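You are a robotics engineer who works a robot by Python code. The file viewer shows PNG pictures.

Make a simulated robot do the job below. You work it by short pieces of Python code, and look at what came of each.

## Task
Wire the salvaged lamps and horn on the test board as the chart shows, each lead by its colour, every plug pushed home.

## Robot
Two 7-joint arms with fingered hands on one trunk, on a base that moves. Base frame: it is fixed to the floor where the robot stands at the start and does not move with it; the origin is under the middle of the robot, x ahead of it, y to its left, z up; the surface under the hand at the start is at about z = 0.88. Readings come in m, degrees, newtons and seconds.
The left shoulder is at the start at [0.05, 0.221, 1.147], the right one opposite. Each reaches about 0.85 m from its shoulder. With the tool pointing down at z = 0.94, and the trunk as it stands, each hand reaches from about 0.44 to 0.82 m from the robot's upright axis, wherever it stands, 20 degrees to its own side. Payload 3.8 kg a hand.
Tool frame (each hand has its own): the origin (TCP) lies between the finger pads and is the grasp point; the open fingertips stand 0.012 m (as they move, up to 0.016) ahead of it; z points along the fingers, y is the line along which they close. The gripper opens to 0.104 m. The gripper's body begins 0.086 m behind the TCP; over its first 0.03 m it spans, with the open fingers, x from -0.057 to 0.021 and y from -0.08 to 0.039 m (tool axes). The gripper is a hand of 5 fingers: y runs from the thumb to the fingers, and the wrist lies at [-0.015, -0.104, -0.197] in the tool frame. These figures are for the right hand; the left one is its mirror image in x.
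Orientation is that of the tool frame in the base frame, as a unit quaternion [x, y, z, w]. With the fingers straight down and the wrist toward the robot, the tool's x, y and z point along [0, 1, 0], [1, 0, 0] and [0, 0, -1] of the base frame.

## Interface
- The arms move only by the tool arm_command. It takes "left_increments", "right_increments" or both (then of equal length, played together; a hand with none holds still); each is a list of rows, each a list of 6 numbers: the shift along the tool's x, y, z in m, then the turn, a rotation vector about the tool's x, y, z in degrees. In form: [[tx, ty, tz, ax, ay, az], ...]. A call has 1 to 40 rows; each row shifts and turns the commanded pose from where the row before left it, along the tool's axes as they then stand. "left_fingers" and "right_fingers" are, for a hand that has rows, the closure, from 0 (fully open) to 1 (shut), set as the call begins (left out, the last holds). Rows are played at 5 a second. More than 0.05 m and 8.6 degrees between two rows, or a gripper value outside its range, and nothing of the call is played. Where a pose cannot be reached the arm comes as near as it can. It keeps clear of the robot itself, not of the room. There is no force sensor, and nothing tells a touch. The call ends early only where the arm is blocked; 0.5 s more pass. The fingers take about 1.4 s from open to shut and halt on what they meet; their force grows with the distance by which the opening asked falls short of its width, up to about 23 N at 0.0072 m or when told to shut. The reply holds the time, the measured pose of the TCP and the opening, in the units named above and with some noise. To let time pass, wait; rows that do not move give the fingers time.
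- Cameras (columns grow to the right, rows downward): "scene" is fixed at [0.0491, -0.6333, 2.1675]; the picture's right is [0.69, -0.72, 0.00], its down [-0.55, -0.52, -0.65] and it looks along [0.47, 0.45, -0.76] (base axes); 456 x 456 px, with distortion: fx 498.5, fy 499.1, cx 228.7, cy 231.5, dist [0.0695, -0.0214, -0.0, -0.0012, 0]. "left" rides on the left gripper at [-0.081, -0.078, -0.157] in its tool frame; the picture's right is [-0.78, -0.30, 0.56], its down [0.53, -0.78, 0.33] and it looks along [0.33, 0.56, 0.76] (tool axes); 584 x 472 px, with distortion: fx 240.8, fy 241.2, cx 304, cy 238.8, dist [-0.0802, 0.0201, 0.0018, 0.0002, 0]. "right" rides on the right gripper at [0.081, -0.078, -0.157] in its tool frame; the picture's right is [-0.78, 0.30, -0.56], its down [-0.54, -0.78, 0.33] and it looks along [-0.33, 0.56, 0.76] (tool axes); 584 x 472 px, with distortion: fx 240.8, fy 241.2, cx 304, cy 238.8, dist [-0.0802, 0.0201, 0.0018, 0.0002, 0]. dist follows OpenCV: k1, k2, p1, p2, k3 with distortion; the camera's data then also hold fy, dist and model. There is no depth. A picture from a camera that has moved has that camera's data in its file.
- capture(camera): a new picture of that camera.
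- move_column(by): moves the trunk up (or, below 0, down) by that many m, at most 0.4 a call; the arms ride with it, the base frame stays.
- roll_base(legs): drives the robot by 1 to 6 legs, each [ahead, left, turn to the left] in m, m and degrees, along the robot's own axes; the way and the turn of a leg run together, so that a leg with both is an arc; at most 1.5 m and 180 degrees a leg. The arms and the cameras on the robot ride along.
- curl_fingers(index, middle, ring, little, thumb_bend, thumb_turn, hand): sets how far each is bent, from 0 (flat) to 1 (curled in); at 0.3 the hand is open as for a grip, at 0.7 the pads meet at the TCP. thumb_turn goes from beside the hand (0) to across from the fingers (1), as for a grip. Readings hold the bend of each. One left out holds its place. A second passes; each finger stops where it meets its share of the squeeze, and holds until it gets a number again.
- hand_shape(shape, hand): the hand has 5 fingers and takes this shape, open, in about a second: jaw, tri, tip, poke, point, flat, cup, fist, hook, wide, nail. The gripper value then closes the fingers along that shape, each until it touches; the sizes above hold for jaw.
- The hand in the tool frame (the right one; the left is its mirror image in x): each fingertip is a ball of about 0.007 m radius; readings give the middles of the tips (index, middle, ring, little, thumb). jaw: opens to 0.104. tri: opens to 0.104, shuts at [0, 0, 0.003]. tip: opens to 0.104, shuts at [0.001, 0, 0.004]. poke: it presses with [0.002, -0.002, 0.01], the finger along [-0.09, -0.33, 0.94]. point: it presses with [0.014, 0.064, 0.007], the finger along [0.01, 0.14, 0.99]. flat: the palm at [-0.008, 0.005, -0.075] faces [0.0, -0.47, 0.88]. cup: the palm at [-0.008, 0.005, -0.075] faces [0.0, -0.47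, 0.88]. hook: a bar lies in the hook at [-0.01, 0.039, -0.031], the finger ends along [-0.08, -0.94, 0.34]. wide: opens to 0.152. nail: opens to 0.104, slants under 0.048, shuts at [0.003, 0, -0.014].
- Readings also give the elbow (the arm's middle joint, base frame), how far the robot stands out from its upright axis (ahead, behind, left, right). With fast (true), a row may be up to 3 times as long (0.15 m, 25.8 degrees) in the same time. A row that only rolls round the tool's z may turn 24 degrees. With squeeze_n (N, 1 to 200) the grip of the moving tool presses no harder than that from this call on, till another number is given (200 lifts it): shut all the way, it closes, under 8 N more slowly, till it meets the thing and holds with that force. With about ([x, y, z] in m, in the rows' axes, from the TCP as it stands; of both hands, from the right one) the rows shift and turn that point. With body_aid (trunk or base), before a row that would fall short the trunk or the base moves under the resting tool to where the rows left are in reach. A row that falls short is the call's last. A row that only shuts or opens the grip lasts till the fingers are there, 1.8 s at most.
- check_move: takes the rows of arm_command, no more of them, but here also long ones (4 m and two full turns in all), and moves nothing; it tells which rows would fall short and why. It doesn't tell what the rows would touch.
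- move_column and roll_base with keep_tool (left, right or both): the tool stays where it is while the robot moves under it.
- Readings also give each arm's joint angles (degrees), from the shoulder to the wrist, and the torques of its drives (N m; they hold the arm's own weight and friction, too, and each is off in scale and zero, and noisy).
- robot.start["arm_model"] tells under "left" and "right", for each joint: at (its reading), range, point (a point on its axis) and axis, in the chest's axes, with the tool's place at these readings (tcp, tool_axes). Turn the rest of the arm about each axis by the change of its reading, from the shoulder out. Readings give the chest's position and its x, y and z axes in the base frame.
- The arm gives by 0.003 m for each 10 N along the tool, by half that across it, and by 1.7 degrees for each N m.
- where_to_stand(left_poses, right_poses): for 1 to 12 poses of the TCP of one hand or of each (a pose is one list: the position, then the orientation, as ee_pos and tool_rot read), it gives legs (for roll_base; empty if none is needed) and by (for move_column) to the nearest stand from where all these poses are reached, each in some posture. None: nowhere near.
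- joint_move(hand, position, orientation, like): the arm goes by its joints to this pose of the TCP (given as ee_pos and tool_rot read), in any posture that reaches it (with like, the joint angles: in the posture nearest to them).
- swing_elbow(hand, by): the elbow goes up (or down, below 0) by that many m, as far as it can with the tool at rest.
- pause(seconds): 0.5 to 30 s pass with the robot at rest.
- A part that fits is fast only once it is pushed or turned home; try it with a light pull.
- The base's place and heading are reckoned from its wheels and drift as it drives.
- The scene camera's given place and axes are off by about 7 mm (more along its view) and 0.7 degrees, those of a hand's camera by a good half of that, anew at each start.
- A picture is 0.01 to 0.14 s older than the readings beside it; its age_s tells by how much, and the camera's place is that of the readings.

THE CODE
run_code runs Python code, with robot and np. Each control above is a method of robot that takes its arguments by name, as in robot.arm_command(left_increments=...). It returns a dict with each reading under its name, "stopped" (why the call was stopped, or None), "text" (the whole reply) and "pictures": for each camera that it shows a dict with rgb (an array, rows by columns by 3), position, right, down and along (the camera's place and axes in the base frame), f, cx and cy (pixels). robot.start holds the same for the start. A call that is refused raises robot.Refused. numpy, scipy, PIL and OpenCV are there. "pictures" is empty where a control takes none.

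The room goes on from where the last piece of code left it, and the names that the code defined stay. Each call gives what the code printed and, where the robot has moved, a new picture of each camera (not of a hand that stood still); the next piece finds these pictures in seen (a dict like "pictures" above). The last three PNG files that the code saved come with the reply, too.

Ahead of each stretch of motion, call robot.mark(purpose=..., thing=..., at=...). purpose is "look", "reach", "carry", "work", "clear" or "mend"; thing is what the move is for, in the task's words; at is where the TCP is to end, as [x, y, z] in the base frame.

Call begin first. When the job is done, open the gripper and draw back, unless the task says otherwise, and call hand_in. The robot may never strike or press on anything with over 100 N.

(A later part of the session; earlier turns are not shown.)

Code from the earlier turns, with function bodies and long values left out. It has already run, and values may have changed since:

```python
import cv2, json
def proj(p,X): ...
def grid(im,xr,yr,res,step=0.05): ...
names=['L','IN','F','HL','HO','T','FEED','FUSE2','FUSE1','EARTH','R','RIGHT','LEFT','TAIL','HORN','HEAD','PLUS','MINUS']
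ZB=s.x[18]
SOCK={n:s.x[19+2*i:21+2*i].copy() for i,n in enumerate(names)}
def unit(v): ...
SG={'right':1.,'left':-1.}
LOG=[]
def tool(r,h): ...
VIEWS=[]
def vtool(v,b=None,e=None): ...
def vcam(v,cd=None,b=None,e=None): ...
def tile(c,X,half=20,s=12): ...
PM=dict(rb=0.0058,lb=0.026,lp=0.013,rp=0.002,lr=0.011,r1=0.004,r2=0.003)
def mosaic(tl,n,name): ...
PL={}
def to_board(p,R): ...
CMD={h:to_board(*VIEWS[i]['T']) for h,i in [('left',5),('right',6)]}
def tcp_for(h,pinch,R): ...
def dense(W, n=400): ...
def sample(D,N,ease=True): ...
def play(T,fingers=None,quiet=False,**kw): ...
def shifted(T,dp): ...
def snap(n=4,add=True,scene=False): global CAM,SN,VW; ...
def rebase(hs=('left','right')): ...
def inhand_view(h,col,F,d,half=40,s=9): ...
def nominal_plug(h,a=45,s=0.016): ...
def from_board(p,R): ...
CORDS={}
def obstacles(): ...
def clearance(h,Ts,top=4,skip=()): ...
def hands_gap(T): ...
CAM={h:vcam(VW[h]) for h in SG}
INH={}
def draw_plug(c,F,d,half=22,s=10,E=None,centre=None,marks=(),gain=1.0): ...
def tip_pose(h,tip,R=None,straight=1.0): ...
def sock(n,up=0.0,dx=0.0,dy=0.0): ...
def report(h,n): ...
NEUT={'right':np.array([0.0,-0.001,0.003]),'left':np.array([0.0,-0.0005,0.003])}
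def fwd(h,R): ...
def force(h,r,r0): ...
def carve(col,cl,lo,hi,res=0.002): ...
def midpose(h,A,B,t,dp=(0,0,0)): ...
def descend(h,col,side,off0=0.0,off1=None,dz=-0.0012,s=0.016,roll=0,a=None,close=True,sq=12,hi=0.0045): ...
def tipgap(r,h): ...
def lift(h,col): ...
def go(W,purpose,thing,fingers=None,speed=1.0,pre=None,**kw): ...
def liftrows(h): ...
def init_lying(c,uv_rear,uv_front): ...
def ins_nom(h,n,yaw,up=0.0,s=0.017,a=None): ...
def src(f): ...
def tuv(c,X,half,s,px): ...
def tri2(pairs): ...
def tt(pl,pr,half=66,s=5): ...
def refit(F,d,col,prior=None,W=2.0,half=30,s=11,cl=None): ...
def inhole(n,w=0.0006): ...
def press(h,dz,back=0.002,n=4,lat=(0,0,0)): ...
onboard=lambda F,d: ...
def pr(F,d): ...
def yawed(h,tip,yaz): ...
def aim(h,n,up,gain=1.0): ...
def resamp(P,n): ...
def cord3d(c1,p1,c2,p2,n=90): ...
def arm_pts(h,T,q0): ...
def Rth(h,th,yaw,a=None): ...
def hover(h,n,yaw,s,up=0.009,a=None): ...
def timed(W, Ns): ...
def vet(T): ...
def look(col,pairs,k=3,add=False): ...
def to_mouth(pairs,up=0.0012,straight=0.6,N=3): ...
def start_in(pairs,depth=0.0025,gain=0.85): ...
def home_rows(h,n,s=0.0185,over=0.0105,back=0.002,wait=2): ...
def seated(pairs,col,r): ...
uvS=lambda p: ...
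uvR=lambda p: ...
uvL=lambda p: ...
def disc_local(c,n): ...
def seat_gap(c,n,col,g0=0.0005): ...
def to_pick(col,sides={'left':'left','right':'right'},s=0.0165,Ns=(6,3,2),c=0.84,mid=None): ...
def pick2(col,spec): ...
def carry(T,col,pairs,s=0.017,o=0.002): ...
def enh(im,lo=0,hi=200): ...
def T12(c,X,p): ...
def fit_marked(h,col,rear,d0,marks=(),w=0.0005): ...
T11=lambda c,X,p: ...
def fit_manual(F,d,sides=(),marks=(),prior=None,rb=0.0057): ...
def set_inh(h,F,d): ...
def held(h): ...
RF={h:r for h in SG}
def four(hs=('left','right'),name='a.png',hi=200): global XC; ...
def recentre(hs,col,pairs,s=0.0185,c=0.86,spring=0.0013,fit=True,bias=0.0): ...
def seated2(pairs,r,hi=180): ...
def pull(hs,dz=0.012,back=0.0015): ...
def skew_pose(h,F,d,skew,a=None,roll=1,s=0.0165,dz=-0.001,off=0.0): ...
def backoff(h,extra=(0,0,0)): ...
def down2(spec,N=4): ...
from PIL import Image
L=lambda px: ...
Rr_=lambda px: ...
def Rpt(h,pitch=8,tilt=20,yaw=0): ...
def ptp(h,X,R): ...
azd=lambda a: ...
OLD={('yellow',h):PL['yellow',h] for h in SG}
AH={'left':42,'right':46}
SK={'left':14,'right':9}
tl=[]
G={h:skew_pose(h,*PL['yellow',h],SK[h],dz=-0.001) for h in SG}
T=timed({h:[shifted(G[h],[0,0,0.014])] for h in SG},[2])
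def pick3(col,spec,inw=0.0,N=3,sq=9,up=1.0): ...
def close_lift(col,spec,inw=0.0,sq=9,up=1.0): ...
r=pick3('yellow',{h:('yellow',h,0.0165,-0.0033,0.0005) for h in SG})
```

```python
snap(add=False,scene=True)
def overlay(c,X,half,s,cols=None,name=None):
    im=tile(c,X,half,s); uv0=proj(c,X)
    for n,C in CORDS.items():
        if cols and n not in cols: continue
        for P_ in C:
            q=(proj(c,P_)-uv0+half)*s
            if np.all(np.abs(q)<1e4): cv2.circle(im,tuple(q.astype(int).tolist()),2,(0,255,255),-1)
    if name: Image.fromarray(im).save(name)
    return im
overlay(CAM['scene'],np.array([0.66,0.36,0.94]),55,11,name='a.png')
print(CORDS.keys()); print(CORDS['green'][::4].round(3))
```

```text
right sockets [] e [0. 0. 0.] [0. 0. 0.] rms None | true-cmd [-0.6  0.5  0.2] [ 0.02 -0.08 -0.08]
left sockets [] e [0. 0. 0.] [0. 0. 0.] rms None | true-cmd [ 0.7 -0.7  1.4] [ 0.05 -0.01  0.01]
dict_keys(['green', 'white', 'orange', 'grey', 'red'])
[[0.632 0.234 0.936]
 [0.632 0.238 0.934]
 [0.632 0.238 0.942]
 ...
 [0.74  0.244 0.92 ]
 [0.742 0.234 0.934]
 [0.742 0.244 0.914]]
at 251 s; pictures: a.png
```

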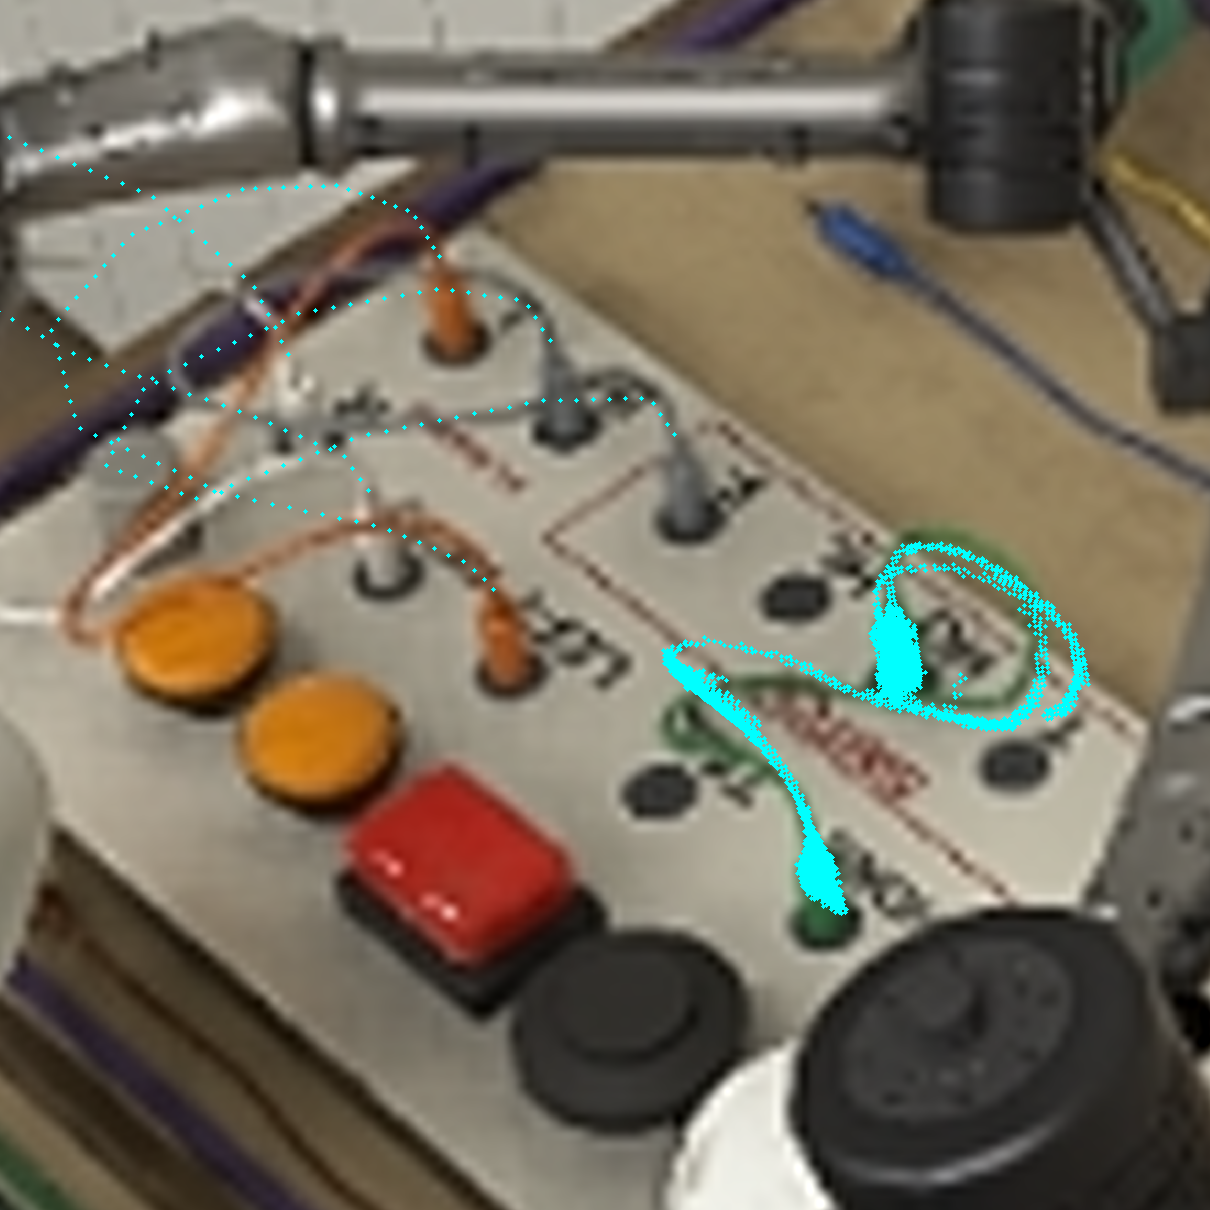

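```python
CG=CORDS['green']
def seatpose(h,n,yaw,a=None,g=0.0):
    R=Rth(h,90,yaw,a); return tcp_for(h,sock(n,g+0.0165),R)
sk=tuple('cord '+c for c in CORDS)+('board',)
for h,n in (('left','TAIL'),('right','T')):
    for yaw in (-20,-10,0,10,20,30):
        Ts=seatpose(h,n,yaw); print(h,n,yaw,clearance(h,Ts,4,skip=sk),clearance(h,Ts,2,skip=[k for k in obstacles() if not k.startswith('cord')]))
print([ (i,v['cam'],v['rr']['clock']) for i,v in enumerate(VIEWS) if v['rr'].get('clock',0)>170])
```

```text
left TAIL -20 [(-10, 'plug LEFT', 'little'), (6, 'tail', 'thumb'), (13, 'indL', 'little'), (24, 'plug RIGHT', 'palm')] [(-8, 'cord orange', 'palm'), (-1, 'cord green', 'index')]
left TAIL -10 [(-7, 'plug LEFT', 'little'), (9, 'tail', 'thumb'), (23, 'plug RIGHT', 'palm'), (24, 'indL', 'little')] [(-11, 'cord orange', 'palm'), (-6, 'cord green', 'index')]
left TAIL 0 [(-6, 'plug LEFT', 'little'), (12, 'tail', 'thumb'), (22, 'plug RIGHT', 'palm'), (26, 'indL', 'thumb')] [(-10, 'cord grey', 'palm'), (-9, 'cord green', 'index')]
left TAIL 10 [(-3, 'plug LEFT', 'little'), (16, 'tail', 'thumb'), (23, 'plug RIGHT', 'palm'), (27, 'plug F', 'palm')] [(-13, 'cord grey', 'palm'), (-8, 'cord green', 'index')]
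left TAIL 20 [(9, 'plug LEFT', 'little'), (14, 'plug F', 'palm'), (21, 'tail', 'thumb'), (27, 'plug RIGHT', 'palm')] [(-11, 'cord grey', 'palm'), (-7, 'cord green', 'index')]
left TAIL 30 [(8, 'plug F', 'palm'), (17, 'plug LEFT', 'thumb'), (26, 'tail', 'thumb'), (31, 'tray', 'index')] [(-12, 'cord grey', 'palm'), (-5, 'cord green', 'index')]
right T -20 [(24, 'headlamp', 'palm'), (31, 'tray', 'index'), (33, 'plug HORN', 'thumb'), (36, 'plug HO', 'thumb')] [(-3, 'cord green', 'thumb'), (80, 'cord red', 'palm')]
right T -10 [(31, 'tray', 'index'), (32, 'headlamp', 'wrist'), (35, 'battery', 'wrist'), (38, 'plug HO', 'thumb')] [(-5, 'cord green', 'index'), (64, 'cord red', 'wrist')]
right T 0 [(30, 'battery', 'wrist'), (31, 'tray', 'index'), (40, 'plug HO', 'thumb'), (42, 'fuse', 'palm')] [(-7, 'cord green', 'index'), (42, 'cord red', 'wrist')]
right T 10 [(31, 'tray', 'index'), (38, 'battery', 'wrist'), (38, 'plug HO', 'index'), (43, 'fuse', 'palm')] [(-7, 'cord green', 'index'), (31, 'cord red', 'wrist')]
right T 20 [(31, 'tray', 'index'), (36, 'plug HO', 'index'), (46, 'fuse', 'palm'), (53, 'plug HORN', 'thumb')] [(-4, 'cord green', 'index'), (29, 'cord red', 'wrist')]
right T 30 [(31, 'tray', 'index'), (33, 'plug HO', 'index'), (50, 'plug FUSE1', 'wrist'), (52, 'fuse', 'palm')] [(-2, 'cord green', 'thumb'), (26, 'cord red', 'wrist')]
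Traceback (most recent call last):
  File "code222", line 8, in <module>
    print([ (i,v['cam'],v['rr']['clock']) for i,v in enumerate(VIEWS) if v['rr'].get('clock',0)>170])
                                                                         ~^^^^^^
KeyError: 'rr'
at 251 s; pictures: none, as the robot has not moved
```

```python
PAIR={'left':'TAIL','right':'T'}; YAW={'left':23,'right':3}
CORDS['green']=CG[::12]
W={'left':[tcp_for('left',[0.875,0.447,0.975],Rth('left',33,2)),tcp_for('left',[0.785,0.39,1.025],Rth('left',66,12)),tcp_for('left',[0.665,0.338,1.03],Rth('left',86,21)),shifted(hover('left','TAIL',23,0.0165,up=0.05),[-0.003,0.008,0])],
   'right':[tcp_for('right',[0.878,0.078,0.975],Rth('right',33,-4)),tcp_for('right',[0.815,0.14,1.02],Rth('right',66,0)),tcp_for('right',[0.735,0.20,1.02],Rth('right',86,3)),shifted(hover('right','T',3,0.0165,up=0.042),[-0.003,-0.028,0])]}
T=timed(W,[5,5,6,3])
print([hands_gap({h:[T[h][i]] for h in SG})[0] for i in range(0,20,2)])
print([round(float(np.linalg.norm(T['left'][i][0]-T['right'][i][0])),3) for i in range(0,20,2)])
r=carry(T,'yellow',PAIR)
```

```text
[0.009, 0.036, 0.069, 0.111, 0.148, 0.191, 0.192, 0.155, 0.129, 0.111]
[0.411, 0.401, 0.379, 0.35, 0.302, 0.255, 0.216, 0.182, 0.16, 0.144]
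left max step 0.027 6.9 [(20, 'cord green', 'index', 17), (25, 'cord grey', 'little', 17), (37, 'cord orange', 'little', 17), (40, 'tray', 'index', 0)]
right max step 0.022 6.7 [(11, 'cord green', 'index', 17), (41, 'tray', 'index', 0), (62, 'cord red', 'palm', 17), (66, 'board', 'index', 17)]
hands (0.009, 0, 'camera', 'camera')
in reach
t 255.7 stopped None chest [0.2071, 0.2459, 1.0647]
right pos [0.7143 0.2084 0.9874] err mm [-1.2  1.4 -0.2] deg 0.22 open 0.004 q [98, 59, -72, 117, -101, 47, -105] elbow [0.42, -0.21, 1.04] tips [0.0008, 0.0116, 0.0046] [-0.0002, -0.0113, 0.0023]
left pos [0.6371 0.3255 0.9979] err mm [-0.2  1.2  2.1] deg 0.41 open 0.0093 q [103, 68, -74, 120, 110, -51, 40] elbow [0.38, 0.73, 1.06] tips [-0.0009, 0.0104, 0.0039] [0.0005, -0.0114, 0.0031]
{'left': 21.9, 'right': 23.0}
right sockets ['F', 'HL', 'HO', 'TAIL', 'HORN'] e [ 0.4 -0.4 -0.2] [ 0.01 -0.04 -0.05] rms 0.1 | true-cmd [-0.4  0.8 -1.2] [ 0.   -0.22 -0.01]
left sockets ['FEED', 'FUSE2', 'FUSE1', 'EARTH', 'HORN', 'PLUS', 'MINUS'] e [ 0.1 -0.2  0.5] [-0.01 -0.03 -0.1 ] rms 0.07 | true-cmd [0.4 0.8 3.1] [ 0.09  0.4  -0.05]
left yellow tip [0.6323 0.315  0.9643] tilt xy deg [-3.5 -8.6] | in hand: s 17.8 y 1.1 n -2.9 piv -9.2 yaw 0.5 | n [32, 49] sd [0.1 0.3 0.2 0.8 0.4] rms 0.49
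    left TAIL tip - hole mm [-3.6  3.8 52.2] tilt [-3.5 -8.6]
right yellow tip [0.7111 0.2141 0.9488] tilt xy deg [-4.3  0. ] | in hand: s 20.7 y 0.8 n 2.8 piv 0.2 yaw -4.5 | n [31, 47] sd [0.2 0.2 0.2 0.6 0.7] rms 0.33
    right T tip - hole mm [ -5.  -27.4  36.7] tilt [-4.3  0. ]
at 256 s; pictures: scene, right, left, a.png
```

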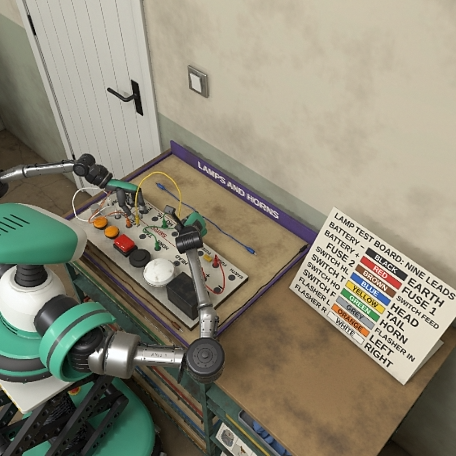

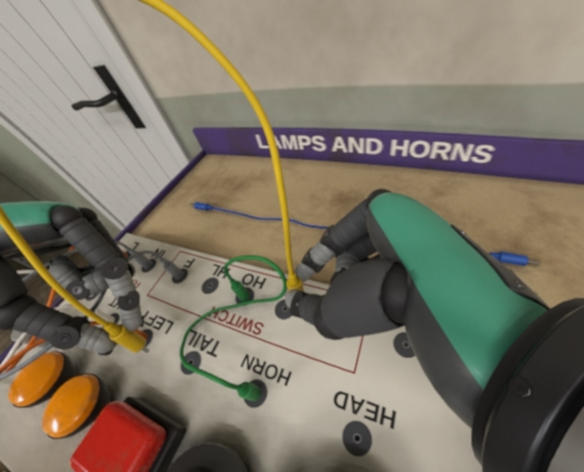

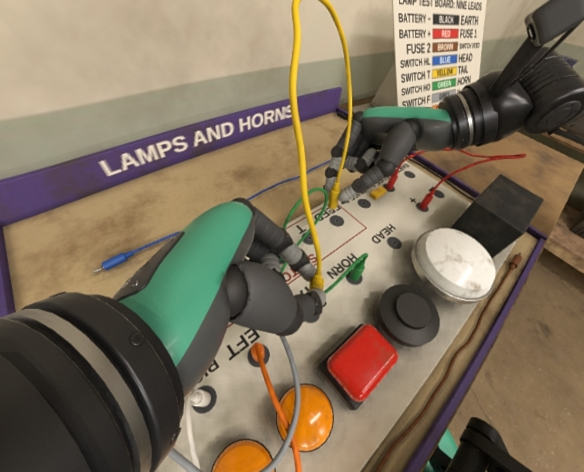

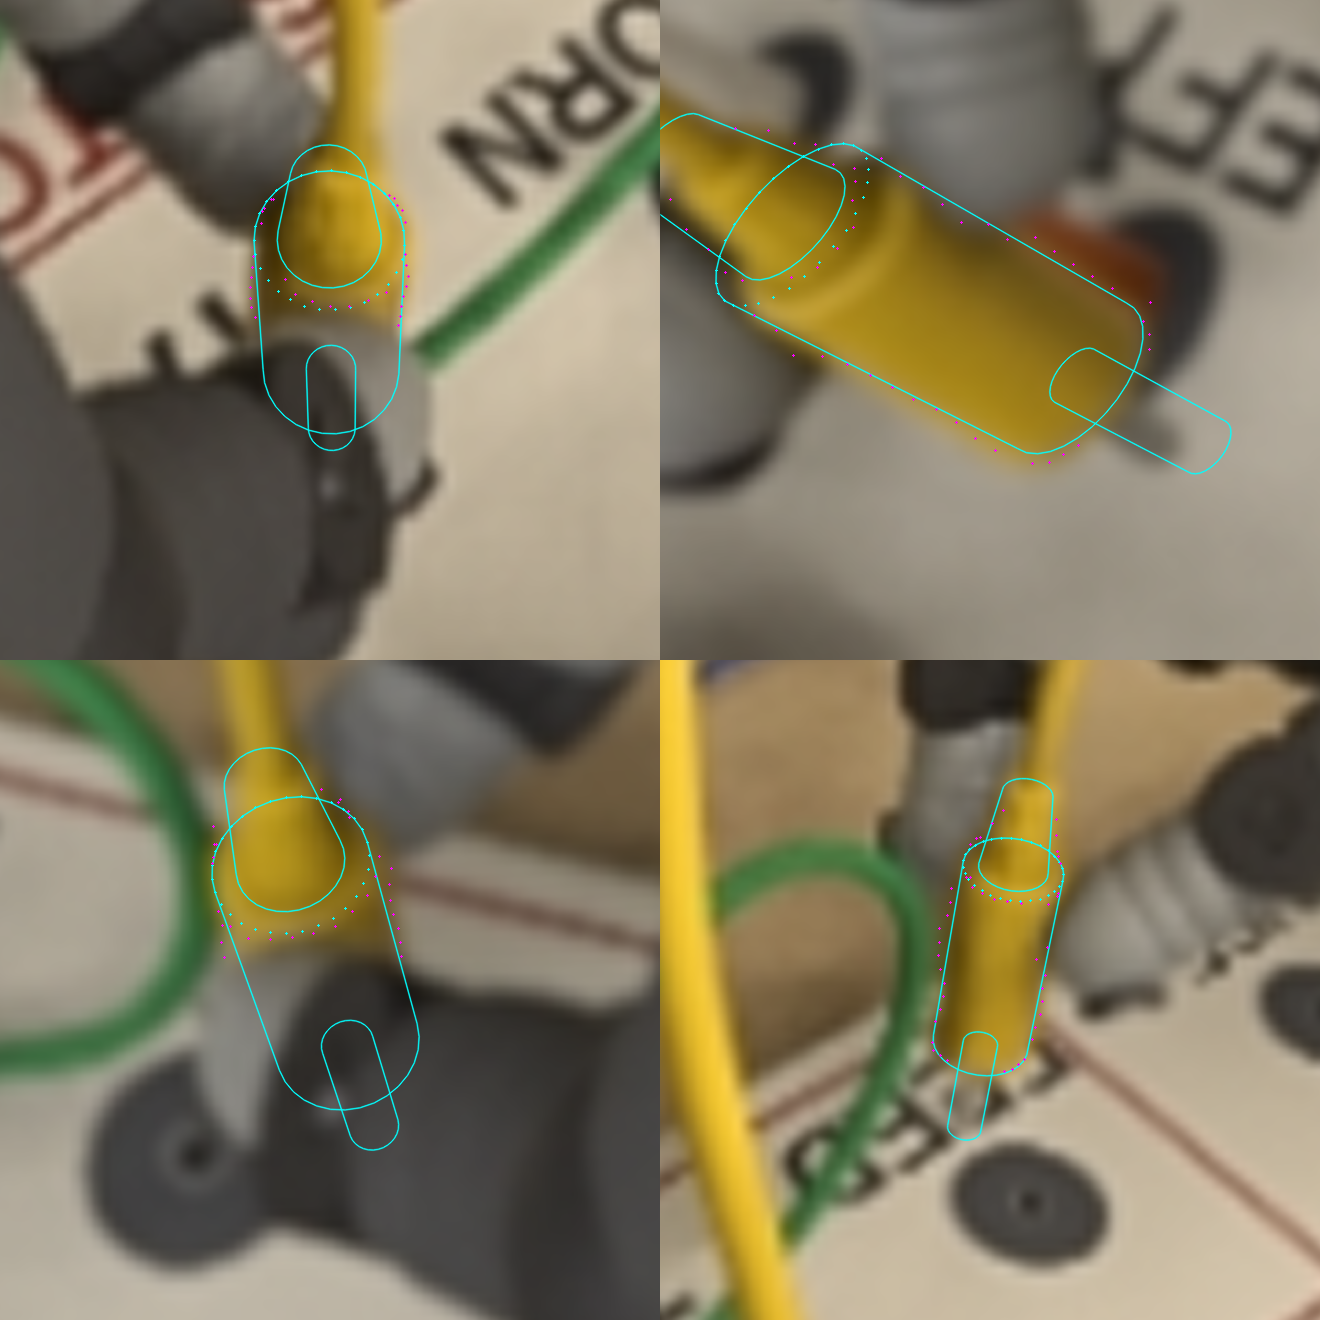

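```python
g=carve('green',[CAM['right'],CAM['scene']],[0.60,0.22,0.912],[0.76,0.36,1.0],res=0.0015)
print(len(g))
CORDS['green']=g[::3]
ims=[]
res=0.0002; xr=(0.60,0.76); yr=(0.20,0.36)
im=np.full((int((xr[1]-xr[0])/res),int((yr[1]-yr[0])/res),3),235,np.uint8); P2=lambda X:(int((yr[1]-X[1])/res),int((xr[1]-X[0])/res))
for n in names: cv2.circle(im,P2(SOCK[n]),int(.0055/res),(0,0,0),1)
for X in g[np.argsort(g[:,2])]:
    t=np.clip((X[2]-ZB)/0.08,0,1); cv2.circle(im,P2(X),3,(int(255*t),60,int(255*(1-t))),-1)
for X in g[::max(1,len(g)//45)]: cv2.putText(im,str(int((X[2]-ZB)*1e3)),(P2(X)[0]+10,P2(X)[1]),0,0.45,(0,100,0),1)
Image.fromarray(grid(im,xr,yr,res,0.02)).save('b.png')
ov=overlay(CAM['left'],np.array([0.67,0.27,0.93]),60,9,cols=['green'],name='c.png')
four(('left',),hi=200)
```

```text
8997
at 256 s; pictures: b.png, c.png, a.png
```

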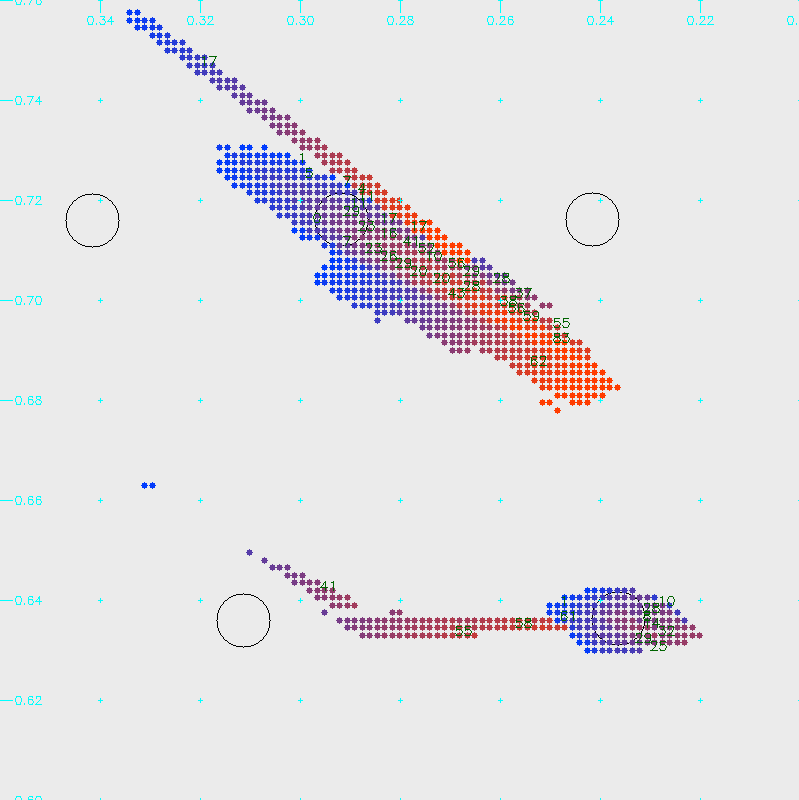

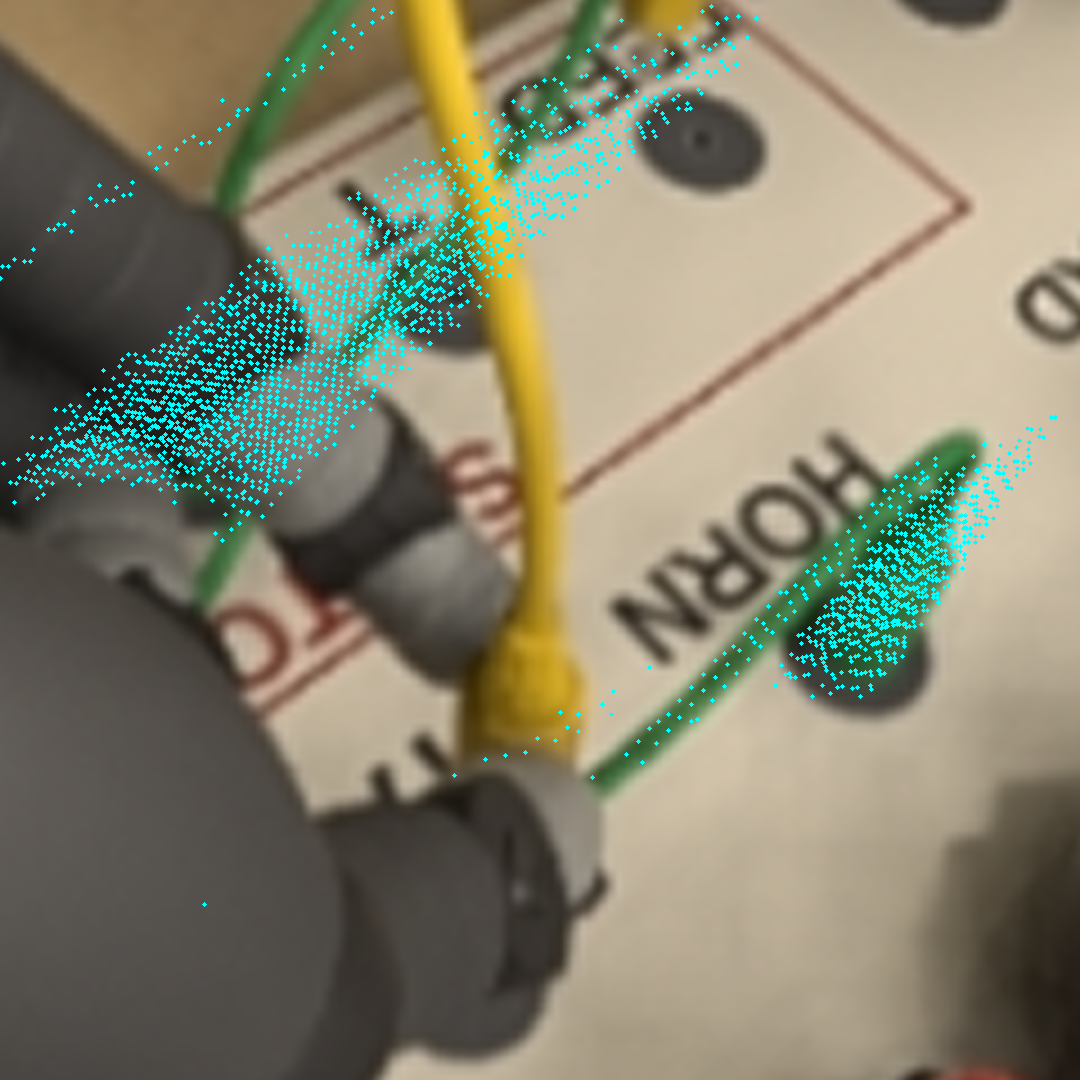

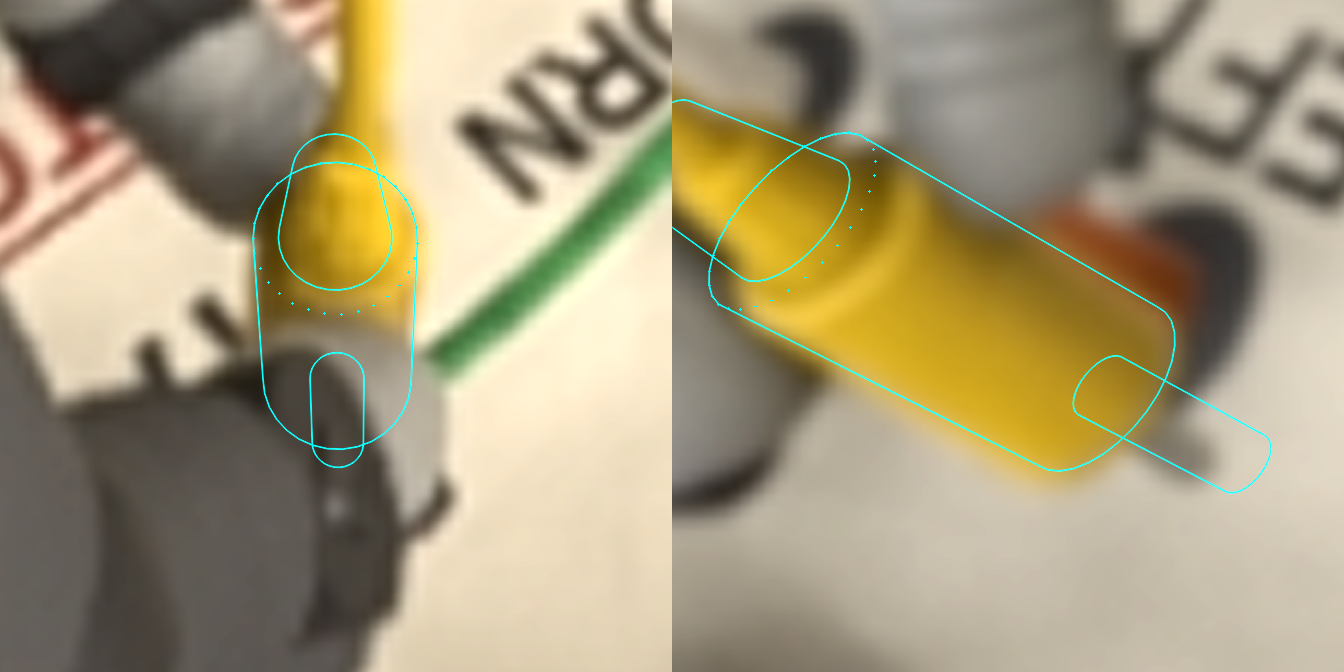

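```python
cl,cr=CAM['left'],CAM['right']; Xc=XC['left']; L=lambda px:tuv(cl,Xc,28,12,px); Rr_=lambda px:tuv(cr,Xc,28,12,px)
F,d=held('left')
F2,d2=fit_manual(F,d,sides=[(cl,L((248,250))),(cl,L((420,240))),(cl,L((250,325))),(cl,L((414,320))),(cr,Rr_((130,372))),(cr,Rr_((340,478))),(cr,Rr_((250,185))),(cr,Rr_((470,305)))],
   marks=[(cr,-0.0252,Rr_((150,232)),0.7),(cr,0.0,Rr_((428,400)),0.8),(cr,0.012,Rr_((520,460)),0.8),(cl,-0.0252,L((335,240)),0.7)])
set_inh('left',F2,d2); report('left','TAIL')
mosaic([enh(draw_plug(c,F2,d2,28,12,centre=Xc),hi=200) for c in (cl,cr)],2,'a.png')
g=carve('green',[CAM['right'],CAM['left'],CAM['scene']],[0.60,0.22,0.912],[0.76,0.36,1.0],res=0.0015); print(len(g))
a=g[g[:,0]>0.67]; 
for z0 in np.arange(0.912,1.0,0.008):
    b=a[(a[:,2]>=z0)&(a[:,2]<z0+0.008)]
    if len(b): b=b[np.argsort(b[:,1])]; cuts=np.where(np.diff(b[:,1])>0.005)[0]; print(round(z0,3),[x.mean(0).round(3).tolist() for x in np.split(b,cuts+1)])
print(cl['position'],cr['position'])
```

```text
res [ 0.9 -0.8 -0.3  0.3  1.7  0.6 -1.5  1.4 -1.3  0.5 -1.2 -0.1  1.3  0.6  0.2  1.5]
   plug rel. to pads mm: along 3.1 y -1.2 outward 3.7
    left TAIL tip - hole mm [-5.   7.1 50.1] tilt [-5.  -3.4]
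2170
0.912 [[0.709, 0.294, 0.914]]
0.92 [[0.711, 0.27, 0.927]]
0.928 [[0.708, 0.269, 0.933]]
0.936 [[0.705, 0.268, 0.941]]
0.944 [[0.703, 0.268, 0.948]]
0.952 [[0.701, 0.267, 0.955]]
0.96 [[0.699, 0.267, 0.962]]
0.968 [[0.697, 0.258, 0.974]]
0.976 [[0.696, 0.258, 0.98], [0.718, 0.28, 0.982]]
0.984 [[0.695, 0.257, 0.988], [0.716, 0.277, 0.987]]
0.992 [[0.694, 0.255, 0.994]]
[0.5853 0.4009 1.1748] [0.6434 0.1503 1.1461]
at 256 s; pictures: a.png
```

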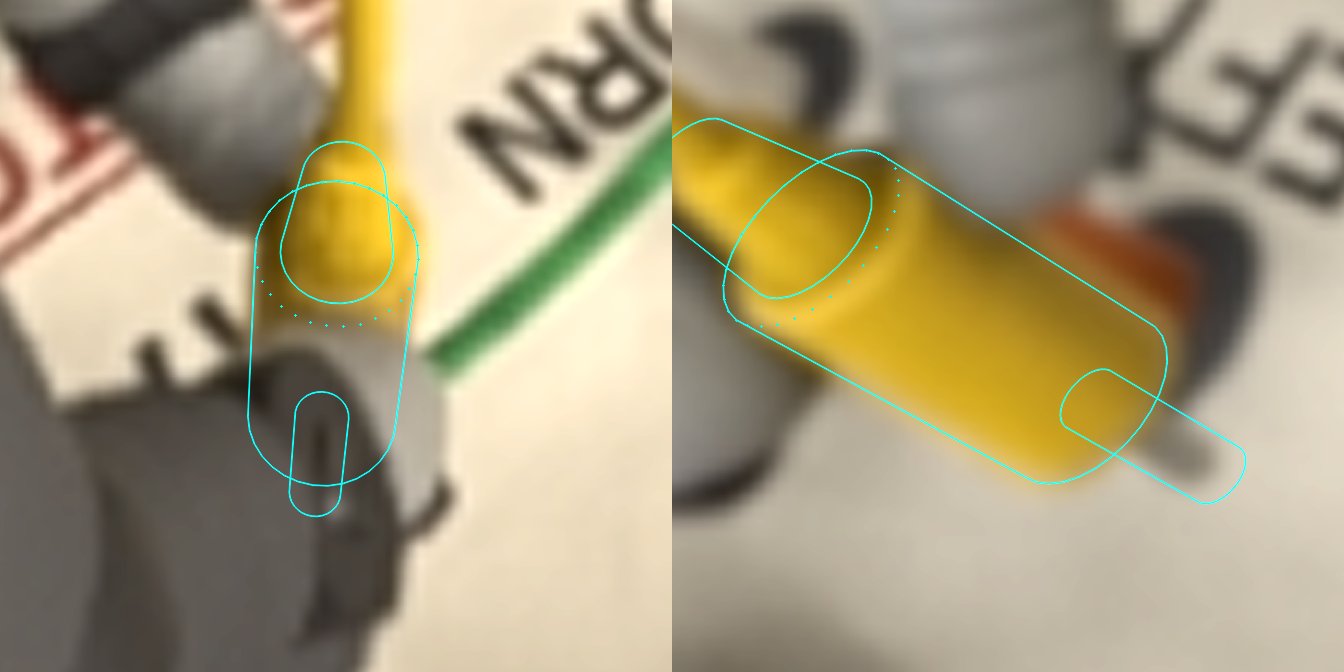

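```python
CORDS['green']=resamp(np.array([[.636,.236,.95],[.635,.245,.972],[.635,.27,.967],[.636,.29,.956],[.647,.307,.945],[.668,.31,.935],[.69,.295,.93],[.704,.27,.935],[.702,.255,.96],[.708,.26,.982],[.716,.278,.985],[.717,.29,.968],[.716,.2916,.95]]),90)
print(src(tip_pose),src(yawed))
rebase()
def tp(h,X,st=0.7): return tip_pose(h,np.array(X),R=vtool(VW[h])[1],straight=st)
W={'left':[tp('left',sock('TAIL',0.022)+[-0.005,0.010,0]),tp('left',sock('TAIL',0.007)+[-0.003,0.007,0]),tp('left',sock('TAIL',0.003))],
   'right':[tp('right',sock('T',0.018)+[-0.001,-0.016,0]),tp('right',sock('T',0.007)+[0,-0.006,0]),tp('right',sock('T',0.003))]}
T=timed(W,[2,2,2])
for h in SG: print(h,clearance(h,T[h][2:],5,skip=('board',)))
print(clearance('left',shifted(W['left'][-1],[0,0,-0.019]),4,skip=sk))
```

```text
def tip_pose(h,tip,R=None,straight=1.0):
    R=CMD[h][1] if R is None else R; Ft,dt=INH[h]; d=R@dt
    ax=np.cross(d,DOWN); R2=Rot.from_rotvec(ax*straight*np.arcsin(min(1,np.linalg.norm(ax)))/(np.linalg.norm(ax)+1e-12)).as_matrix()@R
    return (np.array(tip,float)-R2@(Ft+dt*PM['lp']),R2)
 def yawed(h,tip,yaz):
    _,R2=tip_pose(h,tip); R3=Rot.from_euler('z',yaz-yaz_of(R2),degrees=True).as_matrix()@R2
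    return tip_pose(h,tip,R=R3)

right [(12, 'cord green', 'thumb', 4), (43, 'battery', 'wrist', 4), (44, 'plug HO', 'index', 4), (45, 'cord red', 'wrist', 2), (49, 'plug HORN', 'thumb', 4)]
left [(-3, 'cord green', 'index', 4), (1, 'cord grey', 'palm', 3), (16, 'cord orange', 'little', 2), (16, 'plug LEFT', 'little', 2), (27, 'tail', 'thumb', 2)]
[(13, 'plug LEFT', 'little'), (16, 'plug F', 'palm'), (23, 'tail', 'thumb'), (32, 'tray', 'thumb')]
at 256 s; pictures: none, as the robot has not moved
```

```python
robot.mark(purpose='carry',thing='yellow plugs to TAIL and T',at=[float(v) for v in from_board(*W['left'][-1])[0]])
r=play(T); print({h:tipgap(r,h) for h in SG})
E=look('yellow',PAIR,k=3)
```

```text
t 257.8 stopped None chest [0.2071, 0.2459, 1.0647]
right pos [0.7195 0.235  0.9519] err mm [ 1.4 -0.2 -0.9] deg 0.16 open 0.004 q [94, 55, -75, 118, -114, 43, -98] elbow [0.44, -0.2, 1.03] tips [0.0008, 0.0116, 0.0046] [-0.0002, -0.0113, 0.0023]
left pos [0.6403 0.3175 0.9498] err mm [-0.1  1.  -2.6] deg 0.3 open 0.0093 q [99, 68, -77, 123, 101, -45, 41] elbow [0.38, 0.73, 1.05] tips [-0.0009, 0.0104, 0.0039] [0.0005, -0.0114, 0.0031]
{'right': 23.0, 'left': 21.9}
right sockets ['F', 'HL', 'HO', 'HORN'] e [-0.3  0.6  0.9] [-0.12 -0.    0.02] rms 0.1 | true-cmd [0.6 0.1 0.8] [-0.21 -0.09  0.03]
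left sockets ['FEED', 'FUSE2', 'EARTH', 'LEFT', 'HORN', 'PLUS', 'MINUS'] e [-0.6 -0.7  0.9] [-0.01  0.01 -0.08] rms 0.1 | true-cmd [-0.7 -0.3 -1.3] [-0.11 -0.24 -0.23]
left yellow tip [0.6355 0.3117 0.9136] tilt xy deg [-1.4  1.8] | in hand: s 19.8 y 0.9 n -3.4 piv -2.4 yaw -4.1 | n [29, 48] sd [0.1 0.2 0.2 0.5 0.4] rms 0.44
    left TAIL tip - hole mm [-0.4  0.4  1.6] tilt [-1.4  1.8]
right yellow tip [0.7181 0.2404 0.9144] tilt xy deg [-0.2 -1.6] | in hand: s 22.2 y 1.5 n 2.5 piv -1.2 yaw -3.6 | n [28, 42] sd [0.4 0.3 0.3 0.9 0.9] rms 0.52
    right T tip - hole mm [ 2.  -1.1  2.3] tilt [-0.2 -1.6]
at 258 s; pictures: scene, right, left, a.png
```

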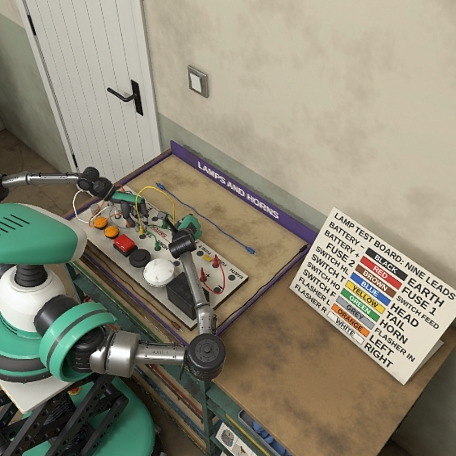

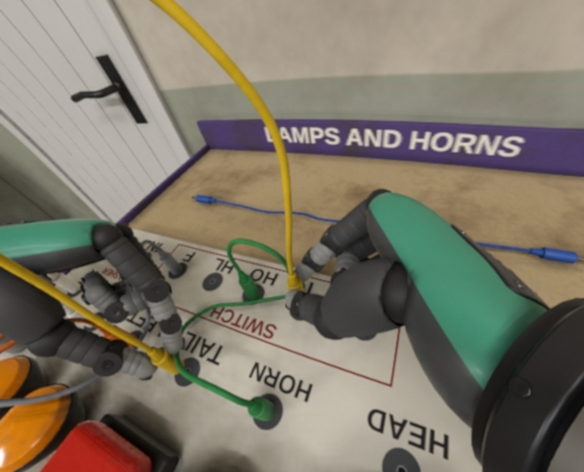

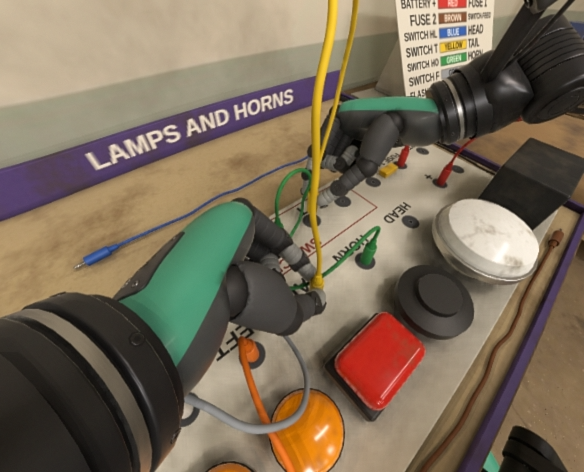

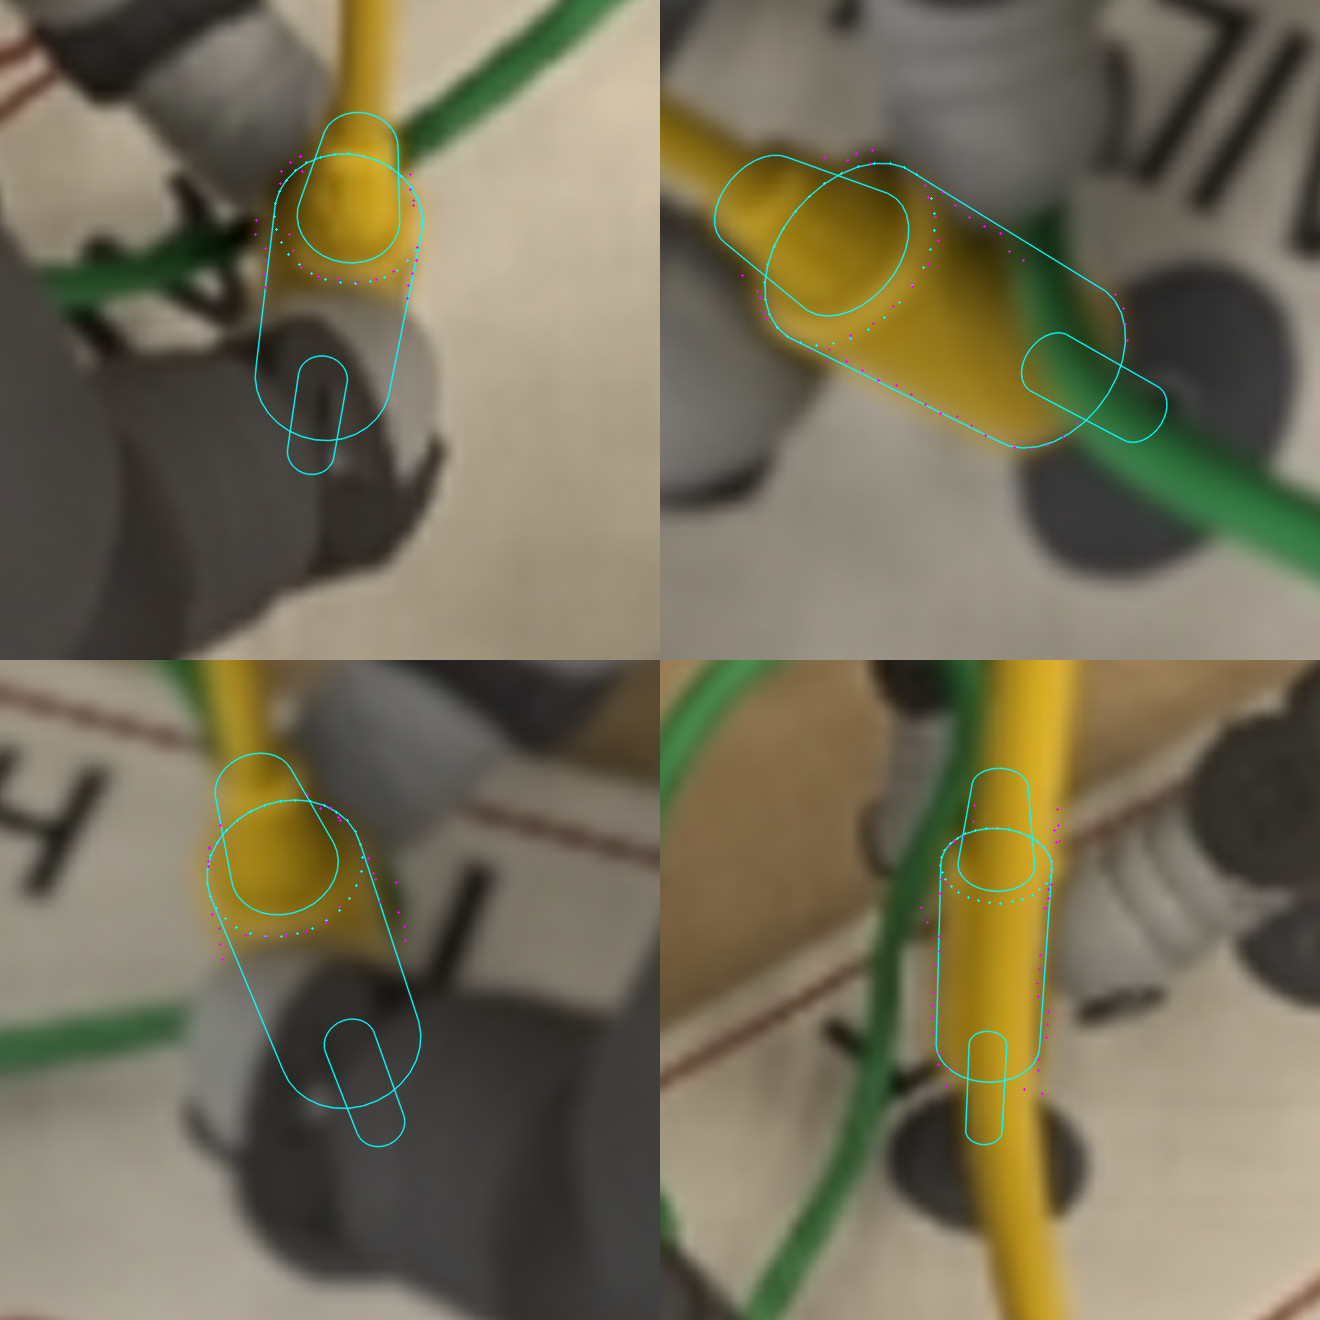

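```python
v=[v for v in VIEWS if v['cam']=='right'][-1]; p,R=vtool(v); print(v['rr']['clock'])
d=unit(np.array([np.radians(-4.3),0,-1])); F=np.array([0.7111,0.2141,0.9488])-d*PM['lp']
INH['right']=(R.T@(F-p),R.T@d); report('right','T')
F,d=held('right')
old=enh(draw_plug(vcam(v),p+R@INH['right'][0],R@INH['right'][1],28,12),hi=170)
mosaic([old,enh(draw_plug(CAM['right'],F,d,28,12),hi=170),enh(draw_plug(CAM['left'],F,d,28,12),hi=200)],3,'a.png')
```

```text
255.7
    right T tip - hole mm [ 0.6 -0.   3.7] tilt [-1.2 -0.2]
at 258 s; pictures: none, as the robot has not moved
```

View a.png

```text
The path a.png is not an absolute path, it should start with `/`. Maybe you meant /a.png?
```

```python
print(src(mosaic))
Image.fromarray(np.hstack([old,enh(draw_plug(CAM['right'],F,d,28,12),hi=170)])).save('b.png')
Image.fromarray(enh(draw_plug(CAM['left'],F,d,28,12),hi=200)).save('c.png')
```

```text
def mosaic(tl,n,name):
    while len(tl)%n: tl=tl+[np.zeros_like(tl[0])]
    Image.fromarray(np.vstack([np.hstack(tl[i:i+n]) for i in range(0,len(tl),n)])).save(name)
at 258 s; pictures: b.png, c.png
```

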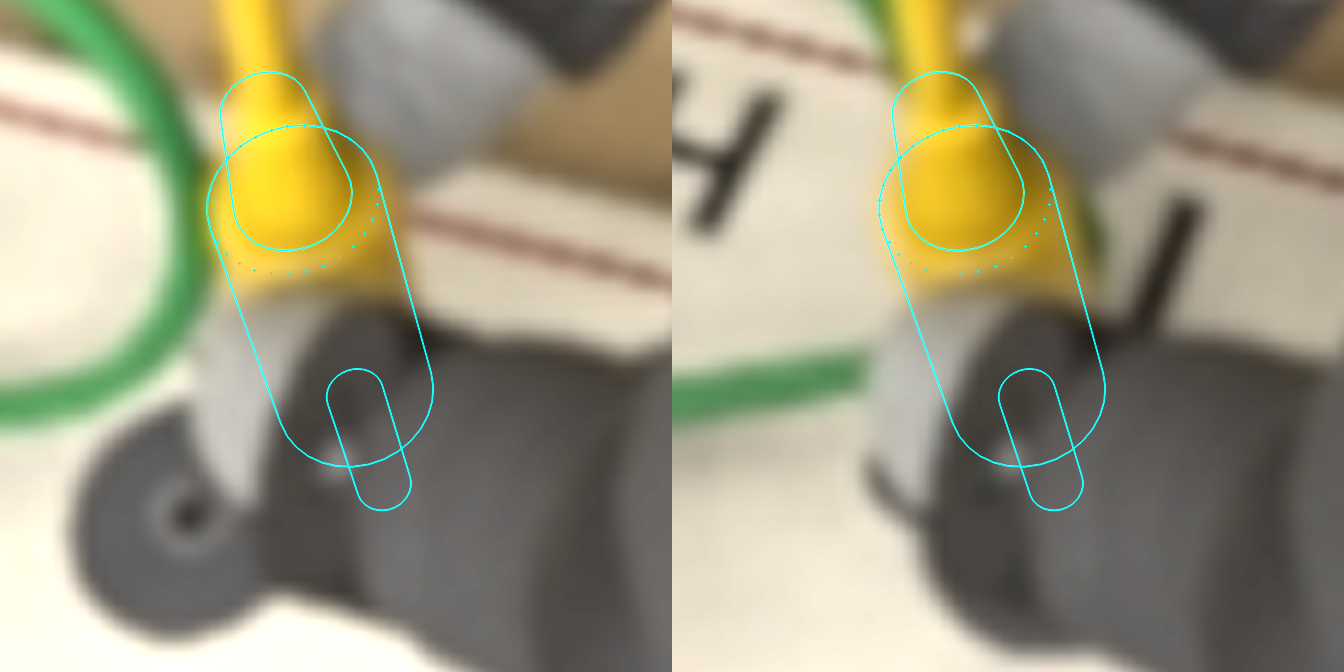

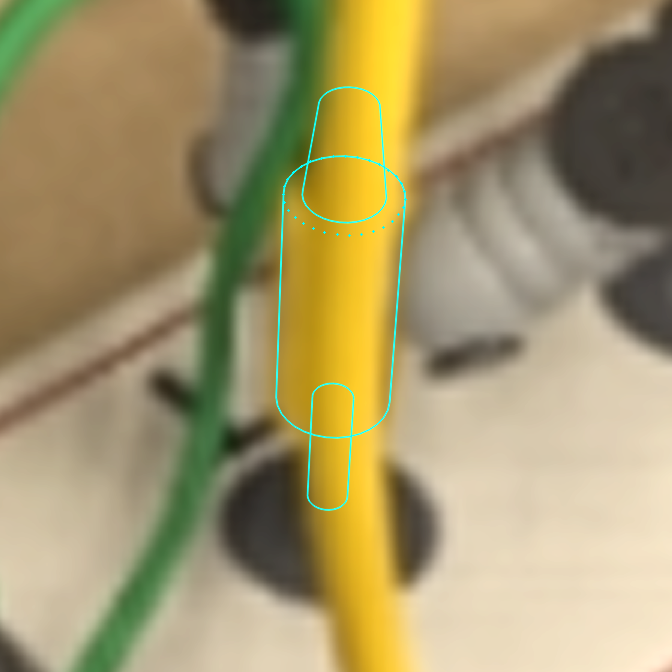

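```python
for h in SG: RF[h]=LOG[-1]
robot.mark(purpose='work',thing='yellow plugs into TAIL and T',at=[float(v) for v in from_board(*shifted(CMD['left'],[0,0,-0.009]))[0]])
r=start_in(PAIR,depth=0.003)
snap(add=False)
for h,n in PAIR.items(): report(h,n)
four(hi=190)
```

```text
{'left': ([-0.5, 0.4, -2.2], 21.7), 'right': ([0.1, 0.5, -1.3], 21.4)}
right sockets ['HL', 'HO', 'HORN'] e [-0.1 -0.9  0.3] [-0.12 -0.05 -0.04] rms 0.12 | true-cmd [1.1 0.  1.5] [-0.19 -0.14 -0.04]
left sockets ['T', 'FUSE2', 'LEFT', 'HORN', 'HEAD', 'PLUS', 'MINUS'] e [-0.9  0.1 -0.7] [-0.04 -0.01 -0.  ] rms 0.12 | true-cmd [-0.7 -0.2 -1.5] [-0.15 -0.32 -0.16]
    left TAIL tip - hole mm [-0.   0.1 -3.2] tilt [-1.3  1.7]
    right T tip - hole mm [ 0.6 -0.1 -2.2] tilt [-1.1 -0.2]
at 260 s; pictures: scene, right, left, a.png
```

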